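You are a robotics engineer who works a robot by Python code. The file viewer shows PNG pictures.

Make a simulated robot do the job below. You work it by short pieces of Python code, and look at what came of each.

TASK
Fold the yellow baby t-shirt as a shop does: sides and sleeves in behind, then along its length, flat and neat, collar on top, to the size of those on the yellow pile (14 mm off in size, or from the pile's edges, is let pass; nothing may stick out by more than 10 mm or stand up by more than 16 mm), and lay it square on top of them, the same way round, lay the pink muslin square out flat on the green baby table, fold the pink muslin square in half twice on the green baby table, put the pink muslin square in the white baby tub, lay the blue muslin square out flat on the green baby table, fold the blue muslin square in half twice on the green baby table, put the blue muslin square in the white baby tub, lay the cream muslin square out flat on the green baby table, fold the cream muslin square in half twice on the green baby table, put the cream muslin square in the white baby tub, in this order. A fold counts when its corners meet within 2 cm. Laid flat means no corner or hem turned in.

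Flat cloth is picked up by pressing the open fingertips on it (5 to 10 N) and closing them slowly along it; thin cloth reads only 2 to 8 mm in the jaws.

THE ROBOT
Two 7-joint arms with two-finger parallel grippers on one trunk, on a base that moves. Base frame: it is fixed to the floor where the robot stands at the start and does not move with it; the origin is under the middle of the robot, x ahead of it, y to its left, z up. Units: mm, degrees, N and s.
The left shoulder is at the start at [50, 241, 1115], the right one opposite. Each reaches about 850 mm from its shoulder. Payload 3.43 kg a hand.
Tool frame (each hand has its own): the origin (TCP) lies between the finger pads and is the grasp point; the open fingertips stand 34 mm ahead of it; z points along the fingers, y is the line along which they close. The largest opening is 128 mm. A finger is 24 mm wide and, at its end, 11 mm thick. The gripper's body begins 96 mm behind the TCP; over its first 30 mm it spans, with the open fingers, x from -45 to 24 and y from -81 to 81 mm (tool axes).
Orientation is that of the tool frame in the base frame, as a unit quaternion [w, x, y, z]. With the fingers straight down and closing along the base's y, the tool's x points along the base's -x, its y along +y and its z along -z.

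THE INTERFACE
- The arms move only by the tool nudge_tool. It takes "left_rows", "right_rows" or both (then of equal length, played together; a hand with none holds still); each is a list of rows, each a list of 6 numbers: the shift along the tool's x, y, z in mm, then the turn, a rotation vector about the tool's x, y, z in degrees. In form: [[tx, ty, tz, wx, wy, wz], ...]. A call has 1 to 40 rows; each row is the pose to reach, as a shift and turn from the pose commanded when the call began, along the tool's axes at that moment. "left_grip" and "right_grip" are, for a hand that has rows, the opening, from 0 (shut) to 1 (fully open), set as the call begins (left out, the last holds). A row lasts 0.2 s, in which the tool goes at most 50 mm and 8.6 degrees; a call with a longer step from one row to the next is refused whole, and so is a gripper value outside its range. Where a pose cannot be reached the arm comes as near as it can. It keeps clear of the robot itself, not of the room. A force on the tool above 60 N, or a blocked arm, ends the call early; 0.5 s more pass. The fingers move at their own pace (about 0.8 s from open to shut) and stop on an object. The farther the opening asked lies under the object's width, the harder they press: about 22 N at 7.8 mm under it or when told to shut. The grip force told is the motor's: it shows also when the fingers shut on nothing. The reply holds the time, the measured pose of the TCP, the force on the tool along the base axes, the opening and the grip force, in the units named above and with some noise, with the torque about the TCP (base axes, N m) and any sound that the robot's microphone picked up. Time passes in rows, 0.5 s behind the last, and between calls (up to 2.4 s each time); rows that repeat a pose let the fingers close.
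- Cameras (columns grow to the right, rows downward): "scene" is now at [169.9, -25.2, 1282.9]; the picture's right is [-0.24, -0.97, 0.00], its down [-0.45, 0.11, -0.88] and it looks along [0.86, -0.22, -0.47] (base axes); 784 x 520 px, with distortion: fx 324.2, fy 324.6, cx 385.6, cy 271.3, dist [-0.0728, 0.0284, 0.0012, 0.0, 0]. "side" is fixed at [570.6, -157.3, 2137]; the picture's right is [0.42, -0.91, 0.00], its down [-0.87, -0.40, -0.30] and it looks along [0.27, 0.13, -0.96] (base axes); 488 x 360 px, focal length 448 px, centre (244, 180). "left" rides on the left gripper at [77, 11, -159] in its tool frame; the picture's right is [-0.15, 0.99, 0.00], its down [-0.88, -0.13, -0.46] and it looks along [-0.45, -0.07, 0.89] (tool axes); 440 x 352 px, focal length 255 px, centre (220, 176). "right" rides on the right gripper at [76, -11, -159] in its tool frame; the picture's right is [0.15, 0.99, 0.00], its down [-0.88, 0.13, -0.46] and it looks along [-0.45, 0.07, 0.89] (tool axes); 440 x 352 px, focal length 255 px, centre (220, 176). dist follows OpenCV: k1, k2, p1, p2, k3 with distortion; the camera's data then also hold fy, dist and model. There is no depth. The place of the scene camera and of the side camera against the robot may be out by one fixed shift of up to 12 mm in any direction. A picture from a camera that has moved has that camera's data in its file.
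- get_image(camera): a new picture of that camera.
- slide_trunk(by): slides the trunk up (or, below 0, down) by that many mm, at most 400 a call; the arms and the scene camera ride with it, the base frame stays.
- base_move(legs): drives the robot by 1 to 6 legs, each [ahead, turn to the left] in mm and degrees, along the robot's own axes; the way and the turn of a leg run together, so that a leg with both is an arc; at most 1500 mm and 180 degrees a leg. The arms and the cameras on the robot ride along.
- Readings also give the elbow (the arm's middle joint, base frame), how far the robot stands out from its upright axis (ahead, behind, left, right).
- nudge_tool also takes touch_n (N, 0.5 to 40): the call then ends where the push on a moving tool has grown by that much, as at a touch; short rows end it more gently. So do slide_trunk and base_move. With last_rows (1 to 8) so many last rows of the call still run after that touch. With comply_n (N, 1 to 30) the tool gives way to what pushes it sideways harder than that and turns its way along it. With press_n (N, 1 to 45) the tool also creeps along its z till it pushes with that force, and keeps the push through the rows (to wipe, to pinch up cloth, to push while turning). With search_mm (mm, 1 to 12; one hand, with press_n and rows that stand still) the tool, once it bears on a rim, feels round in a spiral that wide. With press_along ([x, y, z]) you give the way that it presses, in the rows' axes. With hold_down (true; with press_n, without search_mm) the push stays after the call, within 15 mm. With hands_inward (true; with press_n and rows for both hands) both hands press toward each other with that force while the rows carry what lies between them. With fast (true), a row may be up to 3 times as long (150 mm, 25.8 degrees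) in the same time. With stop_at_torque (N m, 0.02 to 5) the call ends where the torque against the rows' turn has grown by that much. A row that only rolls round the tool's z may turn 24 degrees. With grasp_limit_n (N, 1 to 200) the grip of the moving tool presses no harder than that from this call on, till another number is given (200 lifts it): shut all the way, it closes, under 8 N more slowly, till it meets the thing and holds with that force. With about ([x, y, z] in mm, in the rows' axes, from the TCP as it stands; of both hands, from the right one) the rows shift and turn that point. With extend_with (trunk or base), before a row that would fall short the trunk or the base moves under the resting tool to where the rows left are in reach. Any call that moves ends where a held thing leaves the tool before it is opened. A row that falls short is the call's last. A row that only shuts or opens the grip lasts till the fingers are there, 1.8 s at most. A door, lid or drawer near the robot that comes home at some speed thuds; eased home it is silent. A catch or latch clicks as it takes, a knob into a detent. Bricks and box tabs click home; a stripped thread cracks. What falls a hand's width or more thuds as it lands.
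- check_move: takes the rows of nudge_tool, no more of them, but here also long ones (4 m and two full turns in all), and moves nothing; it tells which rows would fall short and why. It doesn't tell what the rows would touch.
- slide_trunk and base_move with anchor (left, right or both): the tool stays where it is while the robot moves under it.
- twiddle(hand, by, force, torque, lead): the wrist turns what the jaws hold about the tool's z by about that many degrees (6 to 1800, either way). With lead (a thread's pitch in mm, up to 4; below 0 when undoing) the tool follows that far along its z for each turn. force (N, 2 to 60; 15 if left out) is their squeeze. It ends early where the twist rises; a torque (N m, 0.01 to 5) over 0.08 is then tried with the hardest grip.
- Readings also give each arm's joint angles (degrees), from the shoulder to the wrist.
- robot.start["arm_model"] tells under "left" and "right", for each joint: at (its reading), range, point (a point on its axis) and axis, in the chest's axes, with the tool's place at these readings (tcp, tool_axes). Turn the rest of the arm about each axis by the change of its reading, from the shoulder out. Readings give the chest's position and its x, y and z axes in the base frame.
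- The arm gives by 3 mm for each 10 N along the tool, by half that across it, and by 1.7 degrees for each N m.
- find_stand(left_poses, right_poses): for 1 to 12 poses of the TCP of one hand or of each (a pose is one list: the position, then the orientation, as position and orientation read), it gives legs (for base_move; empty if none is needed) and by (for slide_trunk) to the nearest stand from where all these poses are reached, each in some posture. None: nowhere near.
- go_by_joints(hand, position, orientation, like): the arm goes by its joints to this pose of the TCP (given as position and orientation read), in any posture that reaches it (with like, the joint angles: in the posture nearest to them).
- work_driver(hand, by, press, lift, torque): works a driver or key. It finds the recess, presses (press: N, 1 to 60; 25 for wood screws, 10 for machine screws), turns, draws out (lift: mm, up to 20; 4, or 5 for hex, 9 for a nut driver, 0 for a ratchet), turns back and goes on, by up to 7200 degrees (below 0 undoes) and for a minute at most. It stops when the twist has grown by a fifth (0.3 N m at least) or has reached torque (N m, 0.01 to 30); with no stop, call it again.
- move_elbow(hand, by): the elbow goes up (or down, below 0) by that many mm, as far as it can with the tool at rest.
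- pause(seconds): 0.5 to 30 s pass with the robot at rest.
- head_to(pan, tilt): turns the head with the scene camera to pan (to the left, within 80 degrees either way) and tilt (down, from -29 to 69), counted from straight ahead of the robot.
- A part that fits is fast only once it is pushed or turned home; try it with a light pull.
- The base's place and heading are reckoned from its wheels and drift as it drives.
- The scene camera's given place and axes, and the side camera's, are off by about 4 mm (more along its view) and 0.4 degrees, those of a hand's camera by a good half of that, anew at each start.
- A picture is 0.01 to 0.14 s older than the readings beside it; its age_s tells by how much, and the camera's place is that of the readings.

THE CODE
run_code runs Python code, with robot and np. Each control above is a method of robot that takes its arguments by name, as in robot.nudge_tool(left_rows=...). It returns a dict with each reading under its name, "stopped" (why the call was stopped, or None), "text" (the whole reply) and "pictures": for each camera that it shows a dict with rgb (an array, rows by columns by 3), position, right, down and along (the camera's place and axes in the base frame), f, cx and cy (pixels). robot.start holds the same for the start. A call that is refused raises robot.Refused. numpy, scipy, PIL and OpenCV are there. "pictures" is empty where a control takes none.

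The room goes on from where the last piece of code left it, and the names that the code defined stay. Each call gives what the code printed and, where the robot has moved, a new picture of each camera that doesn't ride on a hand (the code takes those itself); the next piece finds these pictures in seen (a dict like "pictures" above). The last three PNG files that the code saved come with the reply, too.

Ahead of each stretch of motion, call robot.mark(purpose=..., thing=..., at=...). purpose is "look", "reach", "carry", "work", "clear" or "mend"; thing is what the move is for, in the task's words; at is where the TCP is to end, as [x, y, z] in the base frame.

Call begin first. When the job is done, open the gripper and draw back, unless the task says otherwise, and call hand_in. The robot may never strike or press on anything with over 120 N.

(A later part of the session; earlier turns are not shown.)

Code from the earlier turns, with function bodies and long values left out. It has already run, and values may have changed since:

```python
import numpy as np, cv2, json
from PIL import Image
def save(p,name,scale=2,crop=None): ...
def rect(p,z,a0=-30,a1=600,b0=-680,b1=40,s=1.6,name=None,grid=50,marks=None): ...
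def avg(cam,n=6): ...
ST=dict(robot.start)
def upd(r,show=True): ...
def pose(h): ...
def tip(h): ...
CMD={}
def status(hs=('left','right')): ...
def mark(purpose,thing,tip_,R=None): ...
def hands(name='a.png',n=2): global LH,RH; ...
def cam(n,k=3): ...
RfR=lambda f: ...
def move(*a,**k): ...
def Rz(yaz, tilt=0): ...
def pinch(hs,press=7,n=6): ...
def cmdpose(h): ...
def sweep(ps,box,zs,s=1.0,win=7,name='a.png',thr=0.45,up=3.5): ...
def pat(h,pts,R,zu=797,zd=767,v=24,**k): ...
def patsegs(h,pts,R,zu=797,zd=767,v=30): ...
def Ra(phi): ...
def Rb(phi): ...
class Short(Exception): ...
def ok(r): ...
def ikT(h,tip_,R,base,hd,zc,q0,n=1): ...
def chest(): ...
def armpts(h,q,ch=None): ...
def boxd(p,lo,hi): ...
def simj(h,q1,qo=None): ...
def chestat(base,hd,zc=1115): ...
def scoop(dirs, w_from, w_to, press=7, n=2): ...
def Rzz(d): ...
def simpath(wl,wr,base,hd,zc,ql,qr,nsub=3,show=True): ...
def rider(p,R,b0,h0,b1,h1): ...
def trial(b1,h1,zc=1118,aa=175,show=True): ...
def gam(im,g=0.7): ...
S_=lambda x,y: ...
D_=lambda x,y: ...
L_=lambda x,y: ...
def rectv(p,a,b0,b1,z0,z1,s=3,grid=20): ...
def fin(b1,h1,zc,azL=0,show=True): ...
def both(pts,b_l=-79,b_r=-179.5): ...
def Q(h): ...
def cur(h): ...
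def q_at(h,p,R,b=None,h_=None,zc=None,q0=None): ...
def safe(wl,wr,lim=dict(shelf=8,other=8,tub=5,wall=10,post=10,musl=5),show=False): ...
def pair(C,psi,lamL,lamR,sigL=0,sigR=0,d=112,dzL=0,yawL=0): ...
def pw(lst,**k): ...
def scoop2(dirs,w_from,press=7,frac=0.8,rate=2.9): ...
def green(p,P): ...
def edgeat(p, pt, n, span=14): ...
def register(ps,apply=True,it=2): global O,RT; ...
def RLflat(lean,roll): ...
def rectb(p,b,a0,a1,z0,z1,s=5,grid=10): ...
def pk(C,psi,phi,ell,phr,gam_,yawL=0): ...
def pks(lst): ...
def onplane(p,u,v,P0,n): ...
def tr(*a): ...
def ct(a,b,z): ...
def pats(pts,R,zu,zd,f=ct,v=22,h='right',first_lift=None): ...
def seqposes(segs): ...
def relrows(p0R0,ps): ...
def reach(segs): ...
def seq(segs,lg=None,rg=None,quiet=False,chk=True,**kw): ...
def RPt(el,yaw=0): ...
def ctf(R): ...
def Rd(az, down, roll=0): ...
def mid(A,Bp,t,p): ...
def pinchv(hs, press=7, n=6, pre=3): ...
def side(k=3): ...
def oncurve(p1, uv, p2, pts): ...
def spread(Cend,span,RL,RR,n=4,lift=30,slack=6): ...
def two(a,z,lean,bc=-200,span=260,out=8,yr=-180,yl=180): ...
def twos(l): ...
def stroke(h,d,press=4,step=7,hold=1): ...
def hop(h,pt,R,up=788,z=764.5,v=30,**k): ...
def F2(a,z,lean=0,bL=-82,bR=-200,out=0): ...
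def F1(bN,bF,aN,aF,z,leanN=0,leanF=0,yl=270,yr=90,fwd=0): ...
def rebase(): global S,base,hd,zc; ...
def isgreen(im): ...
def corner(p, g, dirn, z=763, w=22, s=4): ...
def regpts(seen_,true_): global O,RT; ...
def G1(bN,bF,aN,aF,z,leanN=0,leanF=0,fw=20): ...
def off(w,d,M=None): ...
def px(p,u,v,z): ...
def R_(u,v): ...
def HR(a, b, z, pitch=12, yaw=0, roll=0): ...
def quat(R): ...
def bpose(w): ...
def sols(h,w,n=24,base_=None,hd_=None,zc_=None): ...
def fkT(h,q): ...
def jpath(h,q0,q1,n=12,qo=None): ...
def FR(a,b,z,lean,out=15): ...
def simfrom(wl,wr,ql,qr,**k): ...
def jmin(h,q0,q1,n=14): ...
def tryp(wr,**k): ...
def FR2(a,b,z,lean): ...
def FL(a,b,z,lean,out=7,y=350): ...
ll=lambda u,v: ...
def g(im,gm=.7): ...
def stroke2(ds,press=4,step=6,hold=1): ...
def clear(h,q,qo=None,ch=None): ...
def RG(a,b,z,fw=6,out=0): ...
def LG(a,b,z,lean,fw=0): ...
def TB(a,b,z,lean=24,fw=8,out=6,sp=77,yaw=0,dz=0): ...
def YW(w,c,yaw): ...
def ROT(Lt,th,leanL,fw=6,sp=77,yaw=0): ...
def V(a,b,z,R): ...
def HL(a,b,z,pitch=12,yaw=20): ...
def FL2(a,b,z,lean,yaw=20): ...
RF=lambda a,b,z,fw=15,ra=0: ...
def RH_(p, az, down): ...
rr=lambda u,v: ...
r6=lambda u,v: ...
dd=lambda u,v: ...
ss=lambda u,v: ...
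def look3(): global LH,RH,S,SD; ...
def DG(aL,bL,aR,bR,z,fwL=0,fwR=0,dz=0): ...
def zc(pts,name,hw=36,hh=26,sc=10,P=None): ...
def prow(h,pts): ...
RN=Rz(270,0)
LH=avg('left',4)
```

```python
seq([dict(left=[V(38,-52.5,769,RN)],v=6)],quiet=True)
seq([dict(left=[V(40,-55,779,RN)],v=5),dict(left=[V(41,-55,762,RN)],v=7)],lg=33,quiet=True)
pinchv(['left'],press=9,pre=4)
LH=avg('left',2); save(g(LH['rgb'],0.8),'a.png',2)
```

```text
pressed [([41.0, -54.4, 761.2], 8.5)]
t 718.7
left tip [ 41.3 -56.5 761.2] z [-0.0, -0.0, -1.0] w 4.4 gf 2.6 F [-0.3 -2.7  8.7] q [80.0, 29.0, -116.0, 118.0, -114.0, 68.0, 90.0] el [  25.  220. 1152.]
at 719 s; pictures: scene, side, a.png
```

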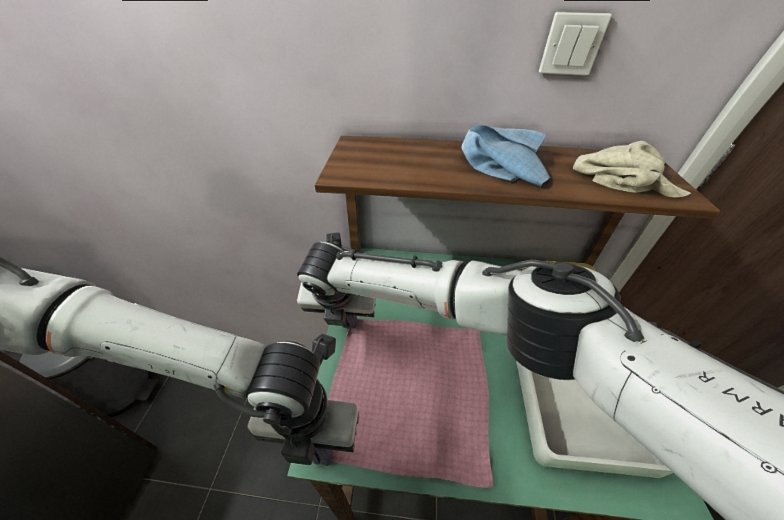

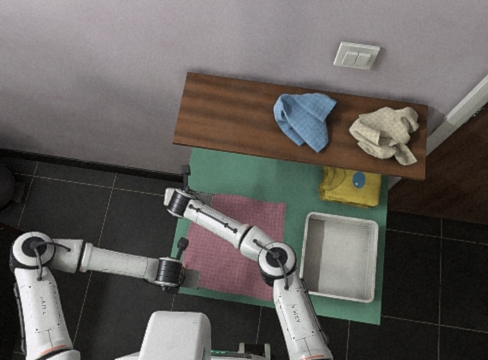

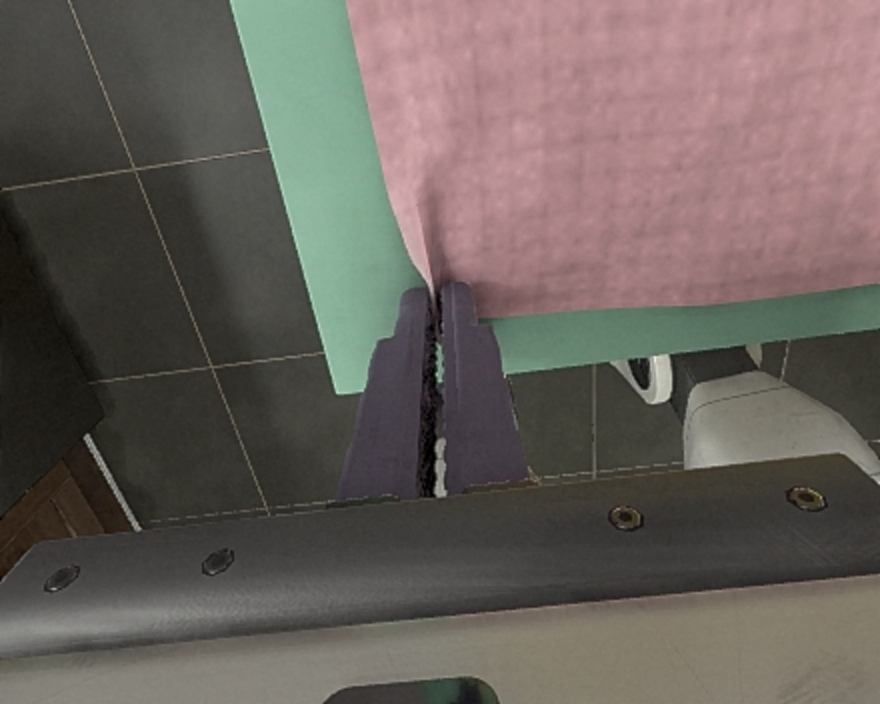

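```python
print(robot.get_image(camera='left').keys())
path=[(-57,-58,41,307,781,0,0,22),(-82,-86,40,305,812,-4,0,27),(-130,-136,40,305,842,-8,0,29),(-186,-194,39,306,846,-14,0,30),(-252,-260,39,307,818,-18,0,28),(-296,-303,39,309,786,-18,0,23)]
gl=[G1(*x) for x in path]; wl=[x[0] for x in gl]; wr=[x[1] for x in gl]
mark('work','pink muslin square',wr[-1][0],wr[-1][1])
safe(wl,wr); seq([dict(left=wl[:1],right=wr[:1],v=10,ease=False)],quiet=False)
assert ST['left_width']>0.8 and ST['right_width']>0.8
seq([dict(left=wl[1:],right=wr[1:],v=26)])
look3(); S=cam('scene',3); SD=side(3)
rect(S,765,a0=-30,a1=360,b0=-420,b1=-100,s=2.4,name='a.png')
rect(SD,765,a0=-30,a1=360,b0=-420,b1=-100,s=2.4,name='b.png'); hands('c.png',1)
```

```text
dict_keys(['stopped', 'text', 'taken', 'pictures'])
{'shelf': 37.0, 'musl': 78.0, 'tub': 69.0, 'table': 0.0, 'wall': 213.0, 'post': 188.0, 'pile': 107.0, 'other': 13.0}
t 720.0 rows 3
left tip [ 41.4 -54.7 779.7] z [0.03, 0.0, -1.0] w 2.0 gf 22.2 F [-0.1 -0.5  1.4] q [82.0, 30.0, -115.0, 122.0, -115.0, 70.0, 93.0] el [  25.  224. 1161.]
right tip [307.1 -58.6 781.6] z [0.38, 0.0, -0.93] w 6.6 gf 21.8 F [ 1.3 -0.2 -1.3] q [72.0, -8.0, -100.0, 54.0, 57.0, -69.0, -102.0] el [  97. -327. 1116.]
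t 723.2 rows 14
left tip [  38.4 -296.   784. ] z [0.05, -0.31, -0.95] w 2.0 gf 21.8 F [0.  0.1 2.3] q [72.0, 2.0, -106.0, 103.0, -119.0, 62.0, 102.0] el [  59.   78. 1108.]
right tip [ 308.5 -303.5  789.2] z [0.39, -0.0, -0.92] w 1.2 gf 22.0 F [-0.8  0.4 -1. ] q [78.0, 36.0, -105.0, 96.0, 52.0, -63.0, -100.0] el [  88. -558. 1148.]
at 723 s; pictures: scene, side, a.png, b.png, c.png
```

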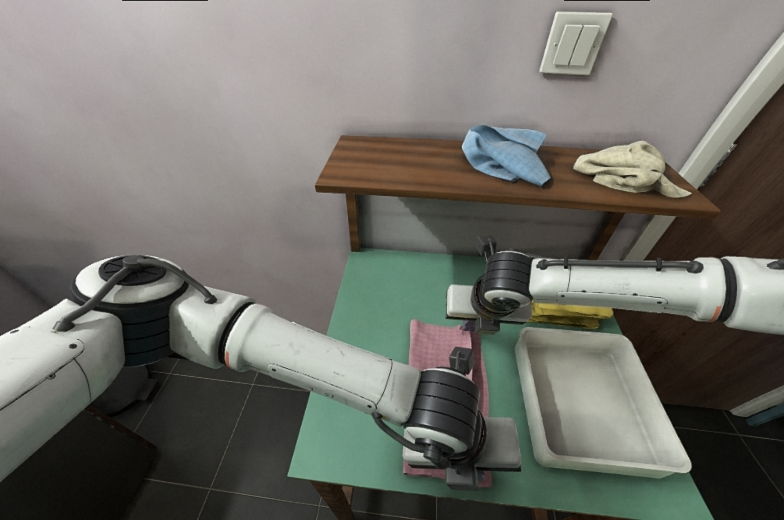

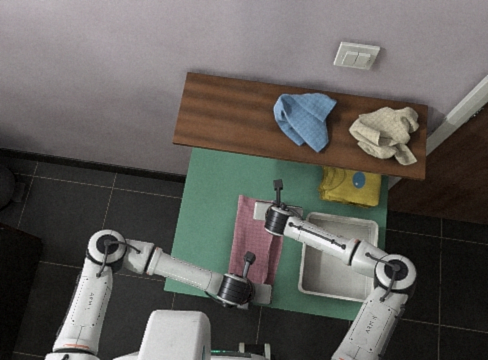

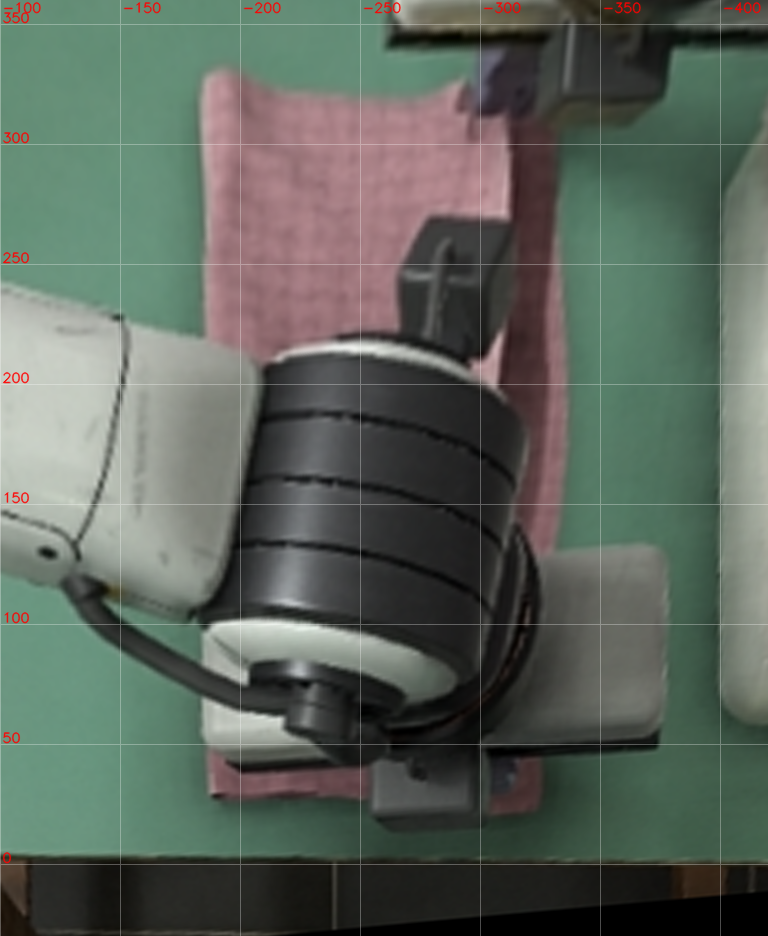

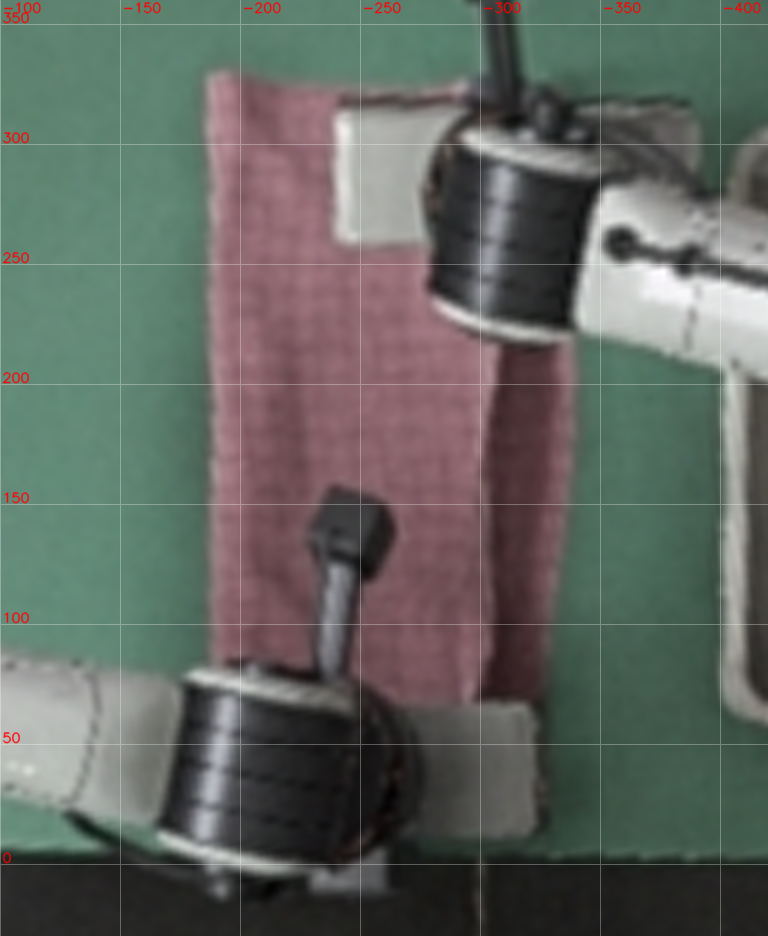

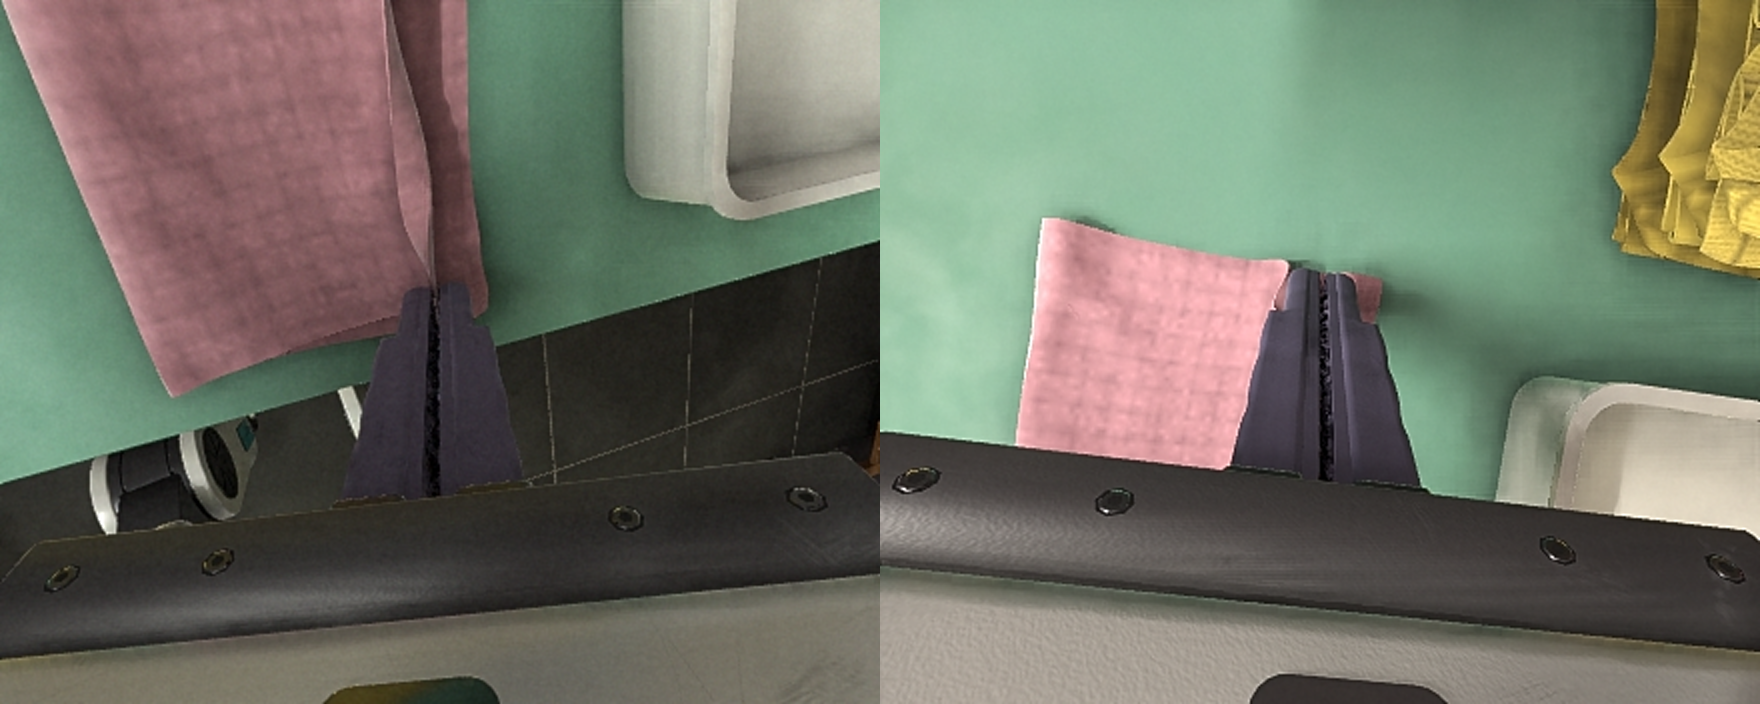

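```python
LH=avg('left',3); RH=avg('right',3)
a=rect(LH,764,a0=0,a1=140,b0=-360,b1=-240,s=6,grid=20); b=rect(RH,764,a0=220,a1=360,b0=-370,b1=-250,s=6,grid=20)
Image.fromarray(np.hstack([a,b])).save('a.png')
S=cam('scene',5); zc([(310,-305,775),(35,-305,775)],'b.png')
```

```text
at 723 s; pictures: a.png, b.png
```

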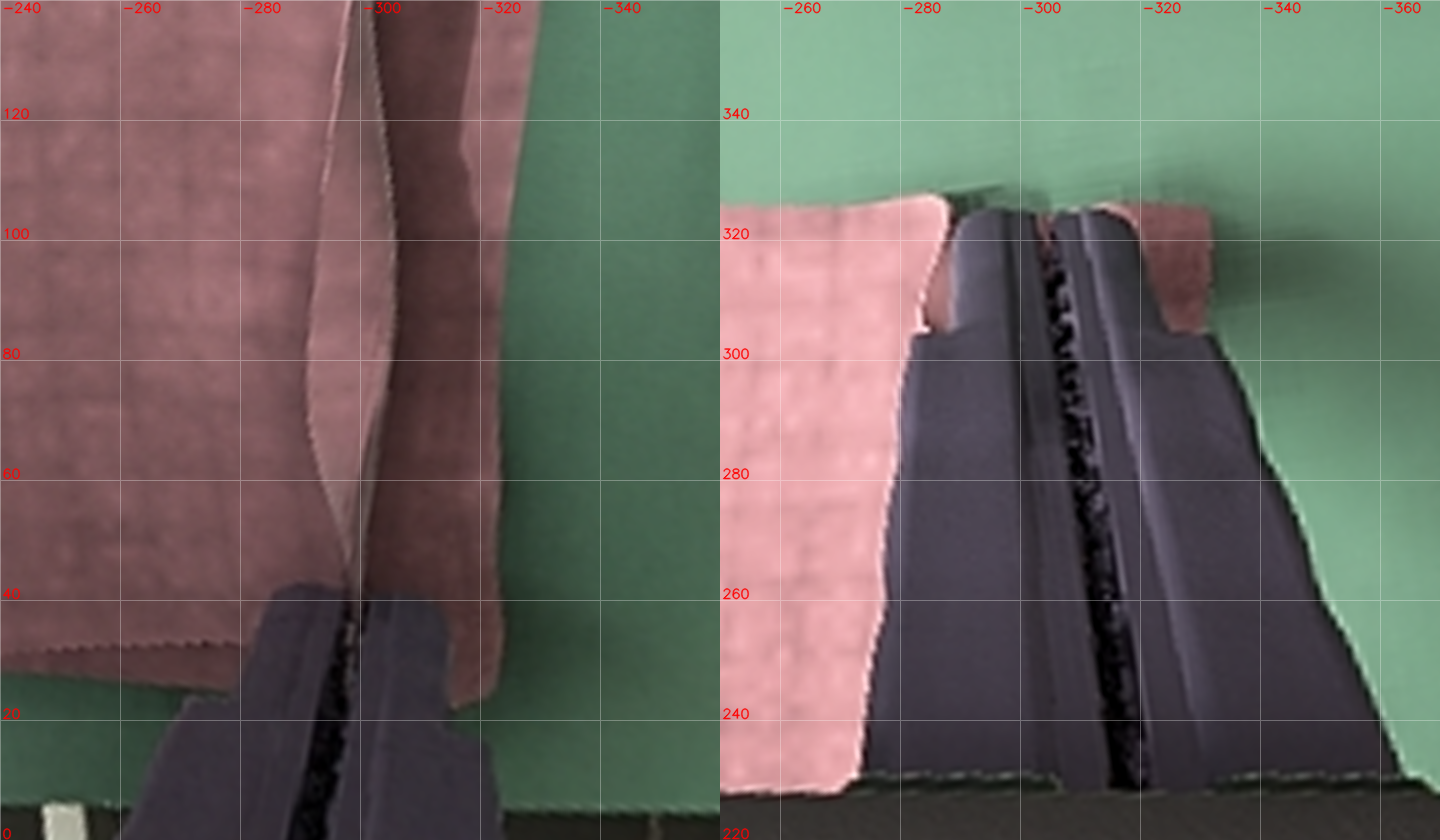

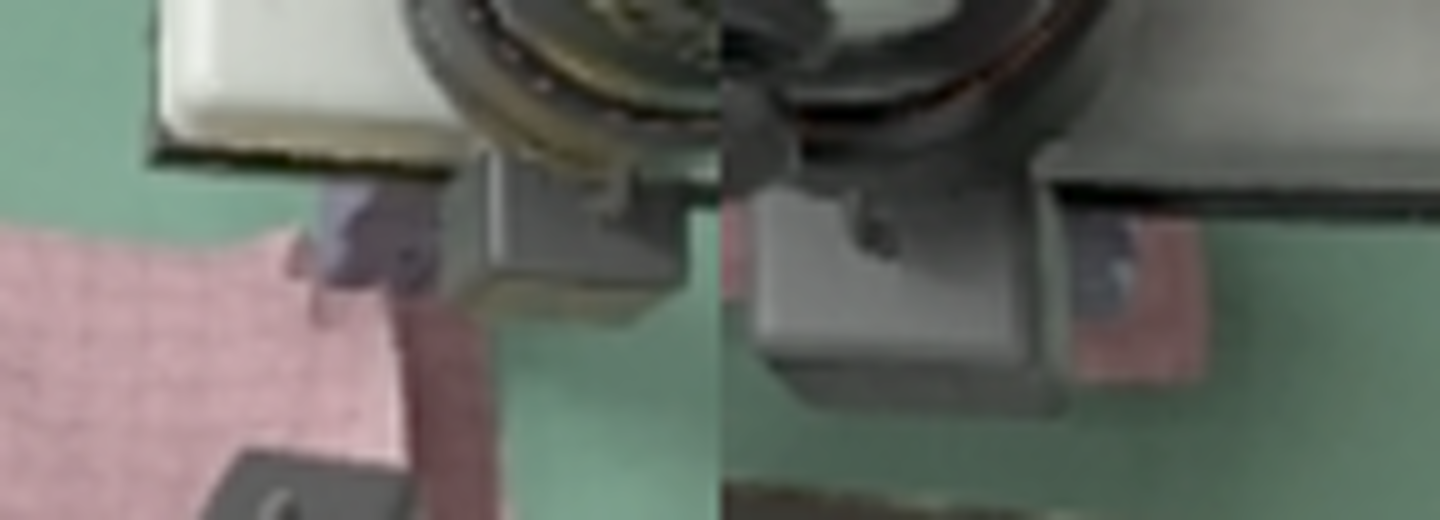

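```python
e=G1(-304,-325,34,308,771.5,-10,0,22)
mark('work','pink muslin square',e[1][0],e[1][1])
safe([e[0]],[e[1]]); seq([dict(left=[e[0]],right=[e[1]],v=10)],quiet=True)
e1=G1(-305,-325.5,34,308,771,-10,0,22)
e2=[G1(-320,-331,34,308,770.5,-10,0,22),G1(-338,-340,34,306,773,-10,0,23),G1(-340,-346,36,300,815,-12,0,27)]
mark('clear','pink muslin square',e2[-1][1][0],e2[-1][1][1])
safe([e1[0]]+[x[0] for x in e2],[e1[1]]+[x[1] for x in e2])
seq([dict(left=[e1[0]],right=[e1[1]],v=0.4,ease=False),dict(left=[x[0] for x in e2],right=[x[1] for x in e2],v=12)],lg=16,rg=16)
LH=avg('left',3); RH=avg('right',3)
a=rect(LH,766,a0=0,a1=140,b0=-360,b1=-240,s=6,grid=20); b=rect(RH,766,a0=220,a1=360,b0=-370,b1=-250,s=6,grid=20)
Image.fromarray(np.hstack([a,b])).save('a.png'); hands('b.png',1)
```

```text
{'shelf': 39.0, 'musl': 79.0, 'tub': 48.0, 'table': 6.0, 'wall': 221.0, 'post': 305.0, 'pile': 85.0, 'other': 38.0}
{'shelf': 41.0, 'musl': 82.0, 'tub': 26.0, 'table': 5.0, 'wall': 221.0, 'post': 320.0, 'pile': 68.0, 'other': 26.0}
t 728.0 rows 12
left tip [  36.3 -340.   815.3] z [0.13, -0.2, -0.97] w 16.0 gf 0.0 F [0.6 0.6 1.1] q [75.0, -12.0, -104.0, 97.0, -117.0, 72.0, 107.0] el [  61.    5. 1128.]
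right tip [ 299.2 -345.5  818.7] z [0.46, -0.0, -0.89] w 16.4 gf 0.0 F [ 1.  -0.9 -1.8] q [80.0, 45.0, -106.0, 106.0, 48.0, -64.0, -98.0] el [  64. -603. 1165.]
at 728 s; pictures: scene, side, a.png, b.png
```

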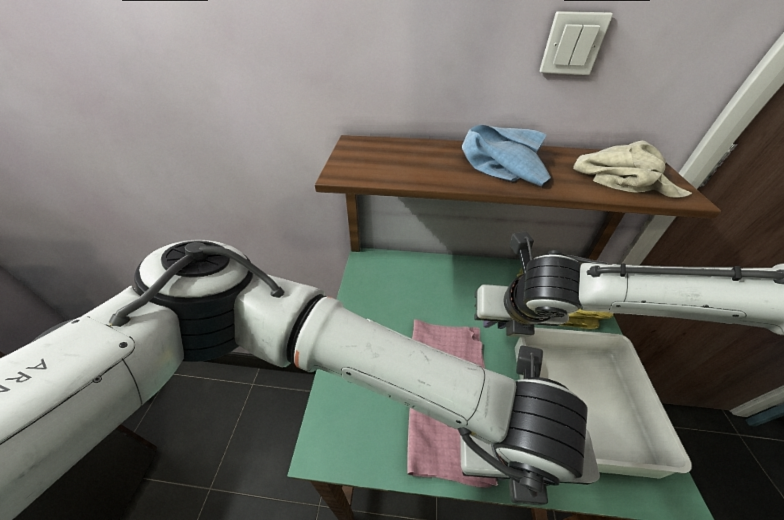

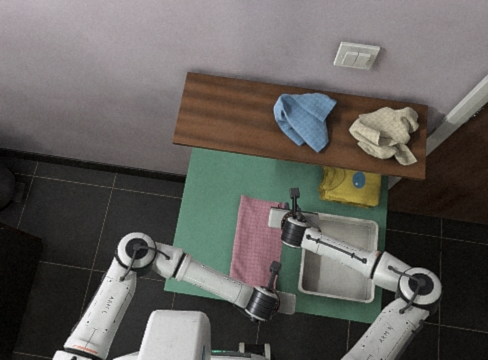

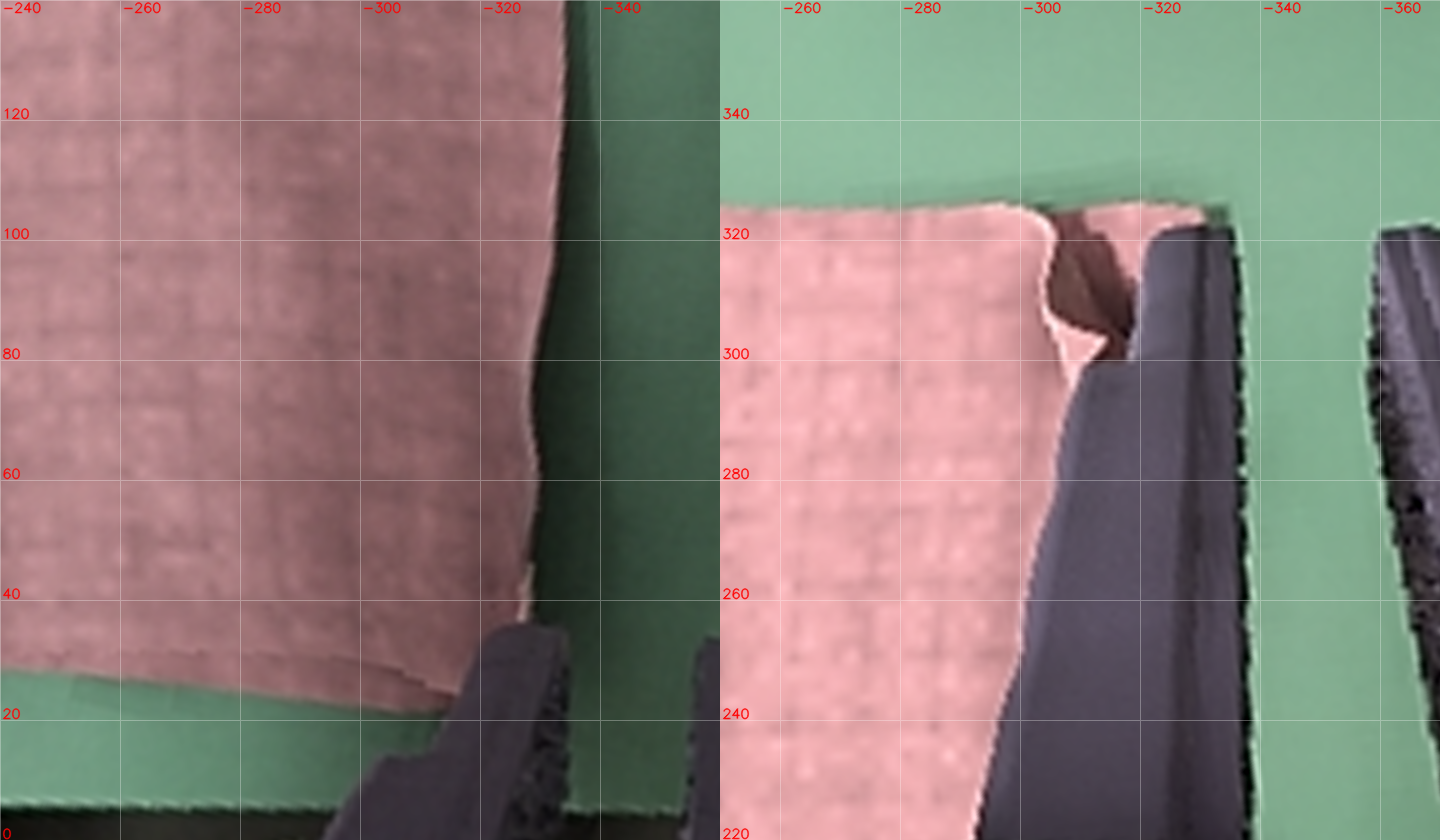

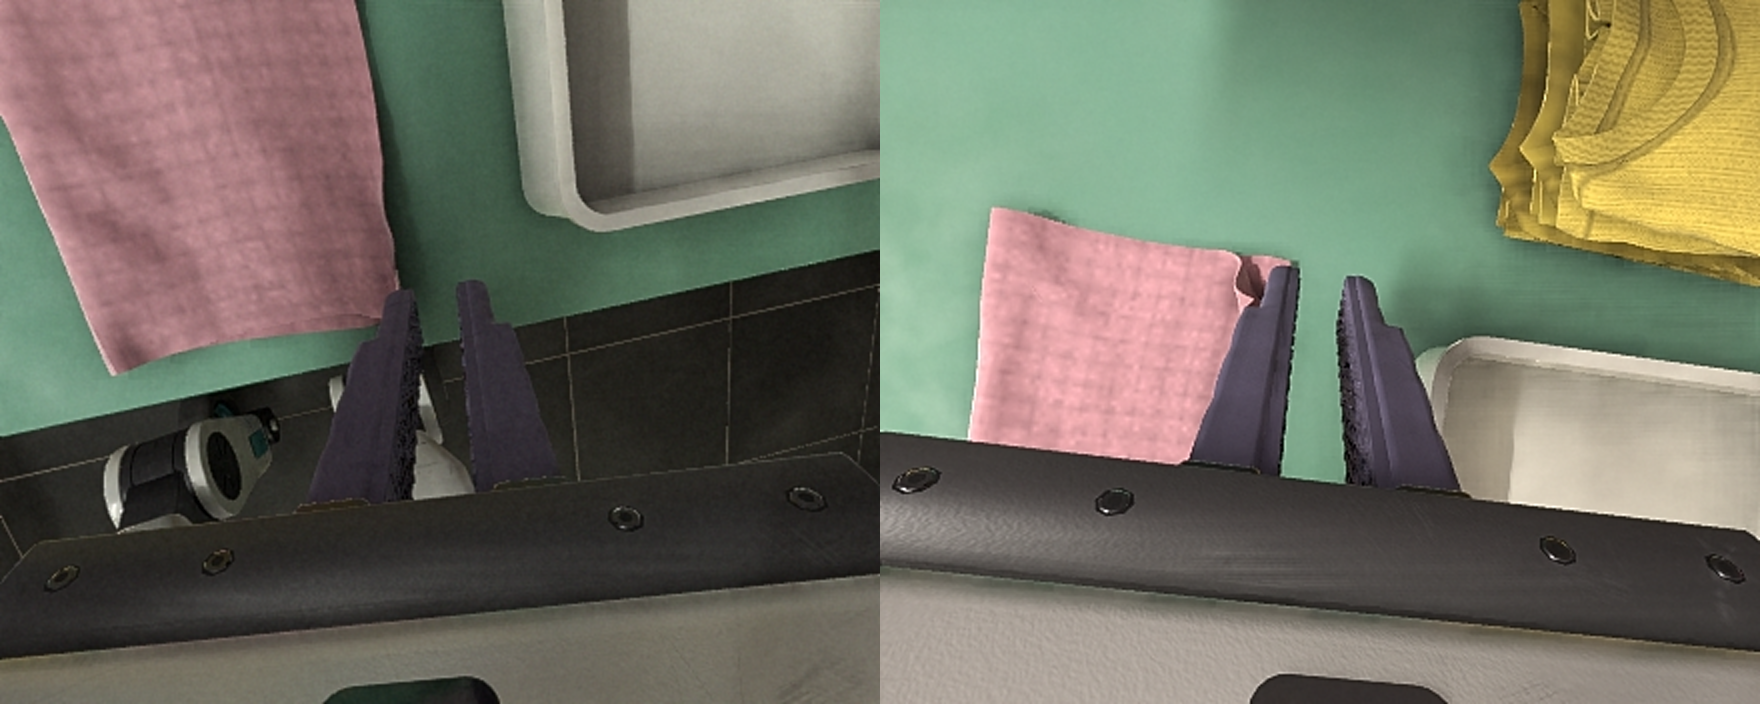

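```python
RH=avg('right',5); save(g(RH['rgb'],1.1),'a.png',12,(150,105,240,175))
S=cam('scene',6); zc([(305,-310,770)],'b.png',hw=36,hh=26,sc=16)
```

```text
at 728 s; pictures: a.png, b.png
```

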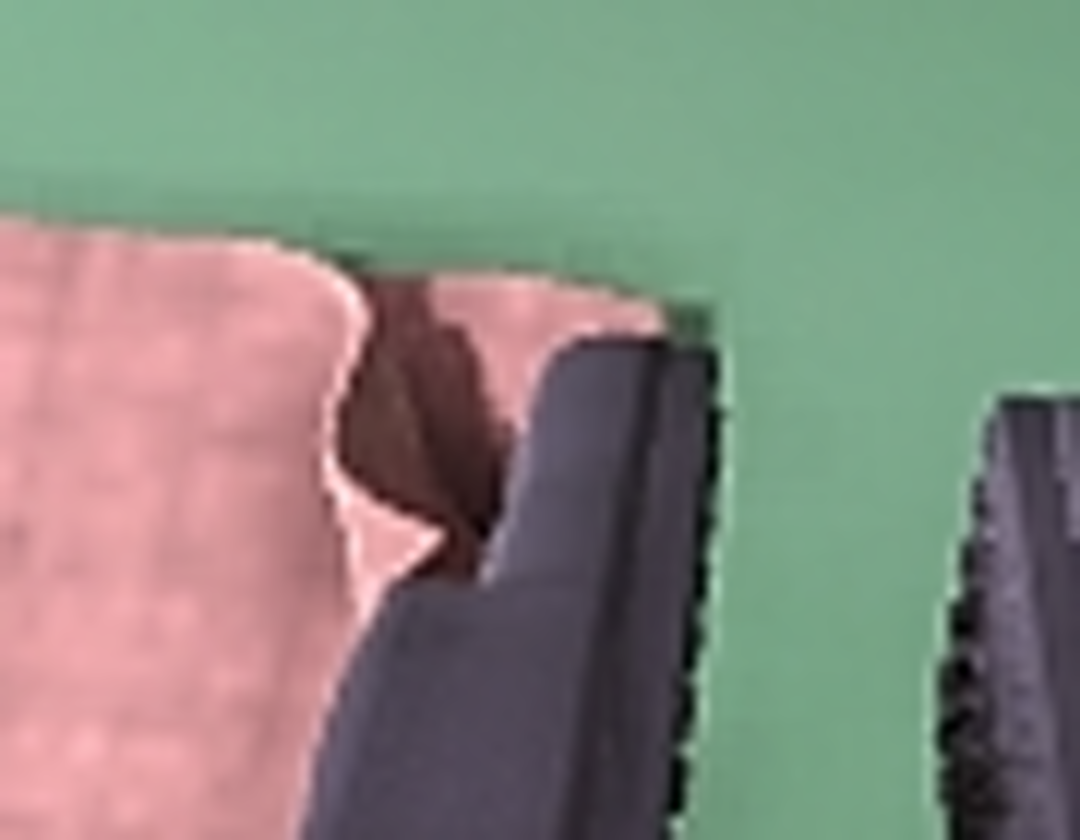

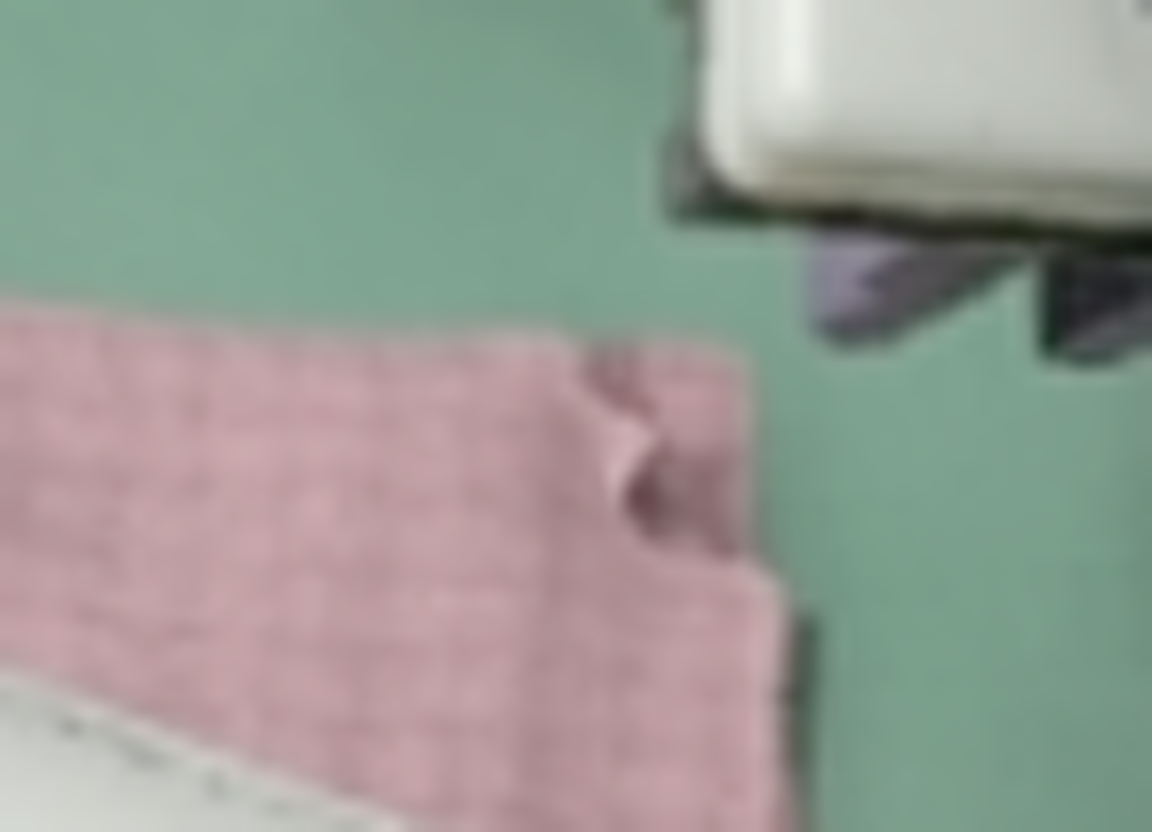

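```python
RF=Rb(20)@Rz(-90,0)
mark('work','pink muslin square',(324,-329,769),RF)
wr=[V(288,-318,812,Rb(24)@Rz(-90,0)),V(287,-299,790,RF),V(294,-301,773,RF)]
wl=[V(34,-300,832,Rb(4)@Ra(-11)@Rz(285,0)),V(30,-250,835,Ra(-9)@Rz(305,0)),V(28,-215,830,Ra(-7)@Rz(320,0))]
wr2=[V(312,-317,772.5,RF),V(324,-329,770,RF)]
wl2=[V(28,-205,822,Ra(-7)@Rz(338,0)),V(28,-202,812,Ra(-7)@Rz(352,0))]
safe(wl+wl2,wr+wr2); seq([dict(left=wl,right=wr,v=25),dict(left=wl2,right=wr2,v=9)],lg=28,rg=0,quiet=True)
r=stroke('right',(2,-2),press=4,hold=2)
p=tip('right')
mark('clear','pink muslin square',(285,-345,825),RF)
wr=[V(p[0]-1,p[1],785,RF),V(285,-345,828,Rb(22)@Rz(-100,0))]
safe(None,wr); seq([dict(right=wr,v=28)],quiet=True)
RH=avg('right',3); LH=avg('left',3); S=cam('scene',4)
b=rect(RH,766,a0=220,a1=360,b0=-370,b1=-250,s=6,grid=20); a=rect(LH,766,a0=0,a1=140,b0=-270,b1=-150,s=6,grid=20)
Image.fromarray(np.hstack([a,b])).save('a.png'); zc([(305,-310,770),(35,-310)],'b.png',sc=10)
```

```text
{'shelf': 29.0, 'musl': 66.0, 'tub': 27.0, 'table': 4.0, 'wall': 198.0, 'post': 305.0, 'pile': 69.0, 'other': 23.0}
t 733.2
right tip [ 325.4 -330.   765.6] z [0.34, 0.0, -0.94] w 0.0 gf 16.1 F [-1.2 -0.3  3.7] q [76.0, 36.0, -105.0, 88.0, 58.0, -58.0, -110.0] el [  85. -562. 1141.]
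{'shelf': 15.0, 'musl': 55.0, 'tub': 26.0, 'table': 0.0, 'wall': 196.0, 'post': 309.0, 'pile': 74.0, 'other': 124.0}
at 735 s; pictures: scene, side, a.png, b.png
```

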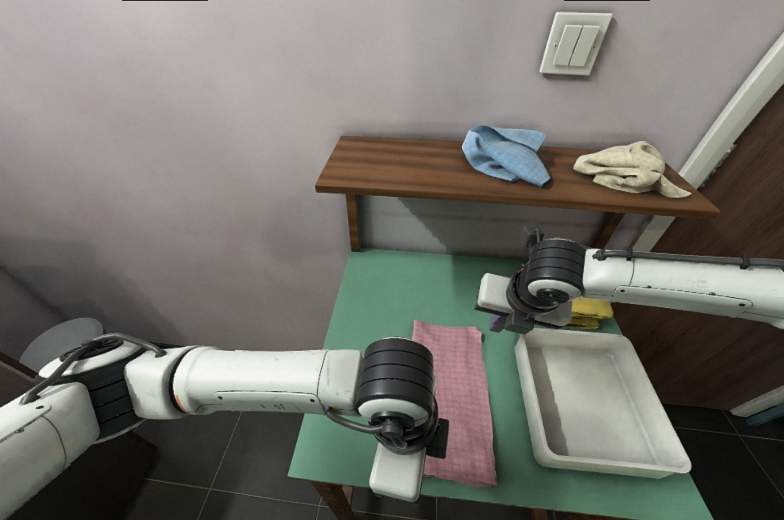

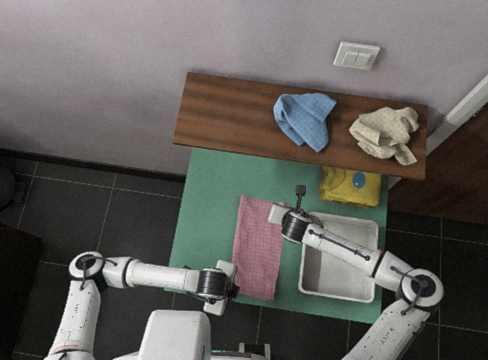

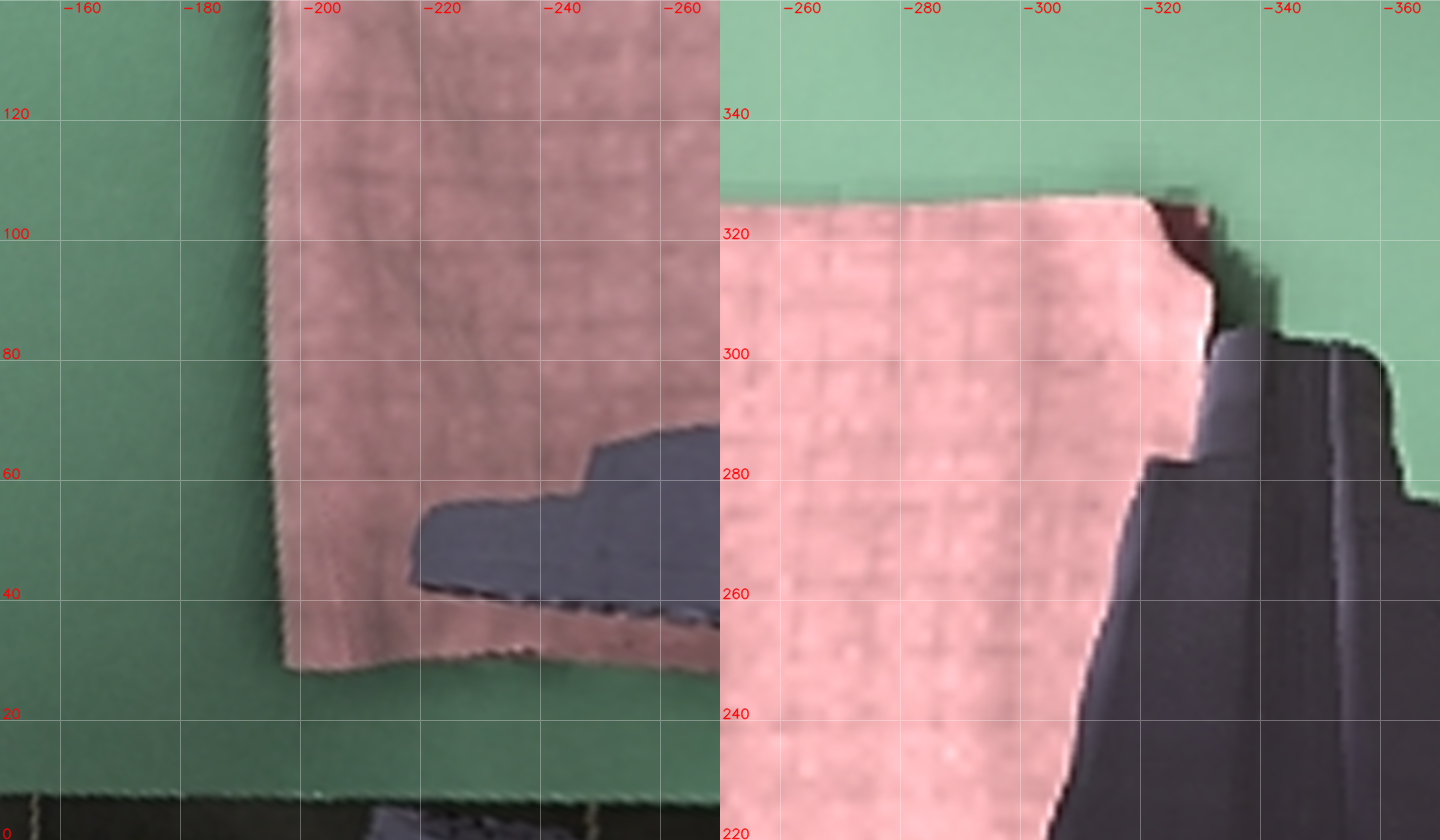

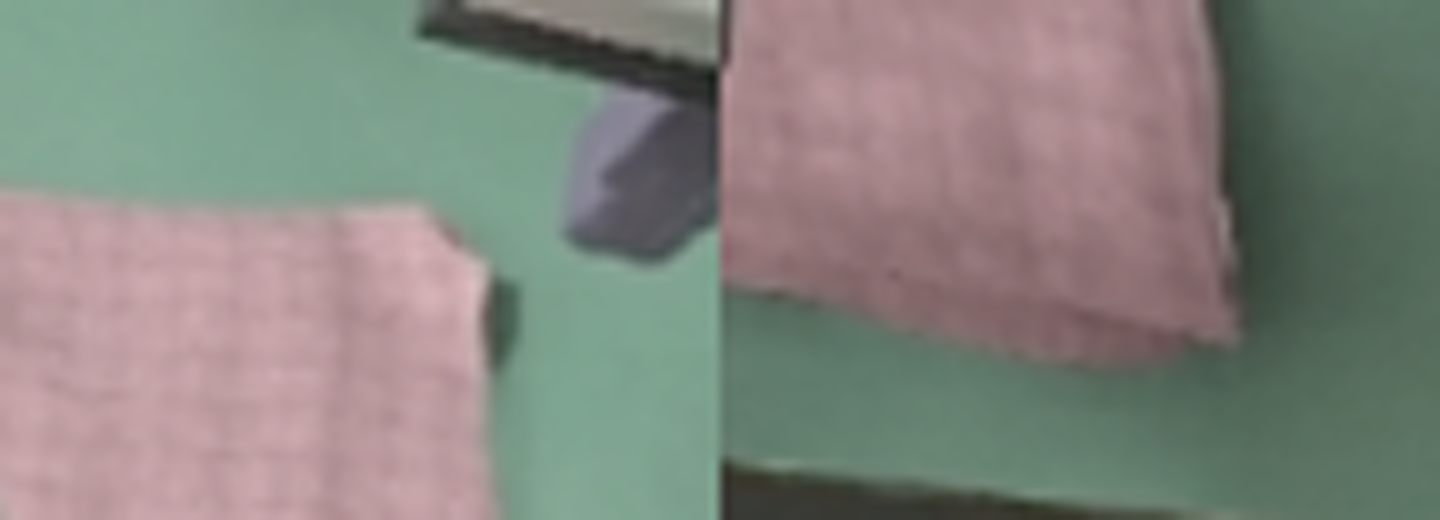

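```python
RR_=Rb(8)@Rz(-178,0)
mark('mend','pink muslin square',(322,-328,766),RR_)
wr=[V(305,-342,815,Rb(15)@Rz(-140,0)),V(326,-333,785,RR_),V(322,-328,767.5,RR_)]
safe(None,wr); seq([dict(right=wr,v=22,w=8)],quiet=True)
pr=[(0,0),(-1,1),(-4,4),(-8,8),(-12,12),(-13,13),(-9,9),(-4,4),(1,-1),(3,-3),(3,-3)]
p,R=pose('right'); dn=[float(round(x,3)) for x in R.T@np.array([0,0,-1.])]
r=upd(robot.nudge_tool(right_rows=prow('right',pr),press_n=4,press_along=dn)); CMD['right']=None; status(['right'])
p=tip('right')
mark('clear','pink muslin square',(270,-355,830),RR_)
wr=[V(p[0]-1,p[1],785,RR_),V(275,-350,832,Rb(14)@Ra(4)@Rz(-180,0))]
safe(None,wr); seq([dict(right=wr,v=28)],quiet=True)
RH=avg('right',3); S=cam('scene',5)
rect(RH,766,a0=220,a1=360,b0=-370,b1=-250,s=6,grid=20,name='a.png'); zc([(305,-310,770),(35,-310)],'b.png',sc=10)
```

```text
{'shelf': 12.0, 'musl': 48.0, 'tub': 25.0, 'table': 3.0, 'wall': 180.0, 'post': 299.0, 'pile': 74.0, 'other': 123.0}
right tip [ 324.  -329.3  763.2] z [0.14, 0.01, -0.99] w 0.0 gf 16.1 F [-1.6  1.6  3.1] q [68.0, 32.0, -88.0, 74.0, 68.0, -70.0, -40.0] el [  85. -539. 1109.]
{'shelf': 14.0, 'musl': 51.0, 'tub': 30.0, 'table': 0.0, 'wall': 182.0, 'post': 300.0, 'pile': 78.0, 'other': 140.0}
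at 742 s; pictures: scene, side, a.png, b.png
```

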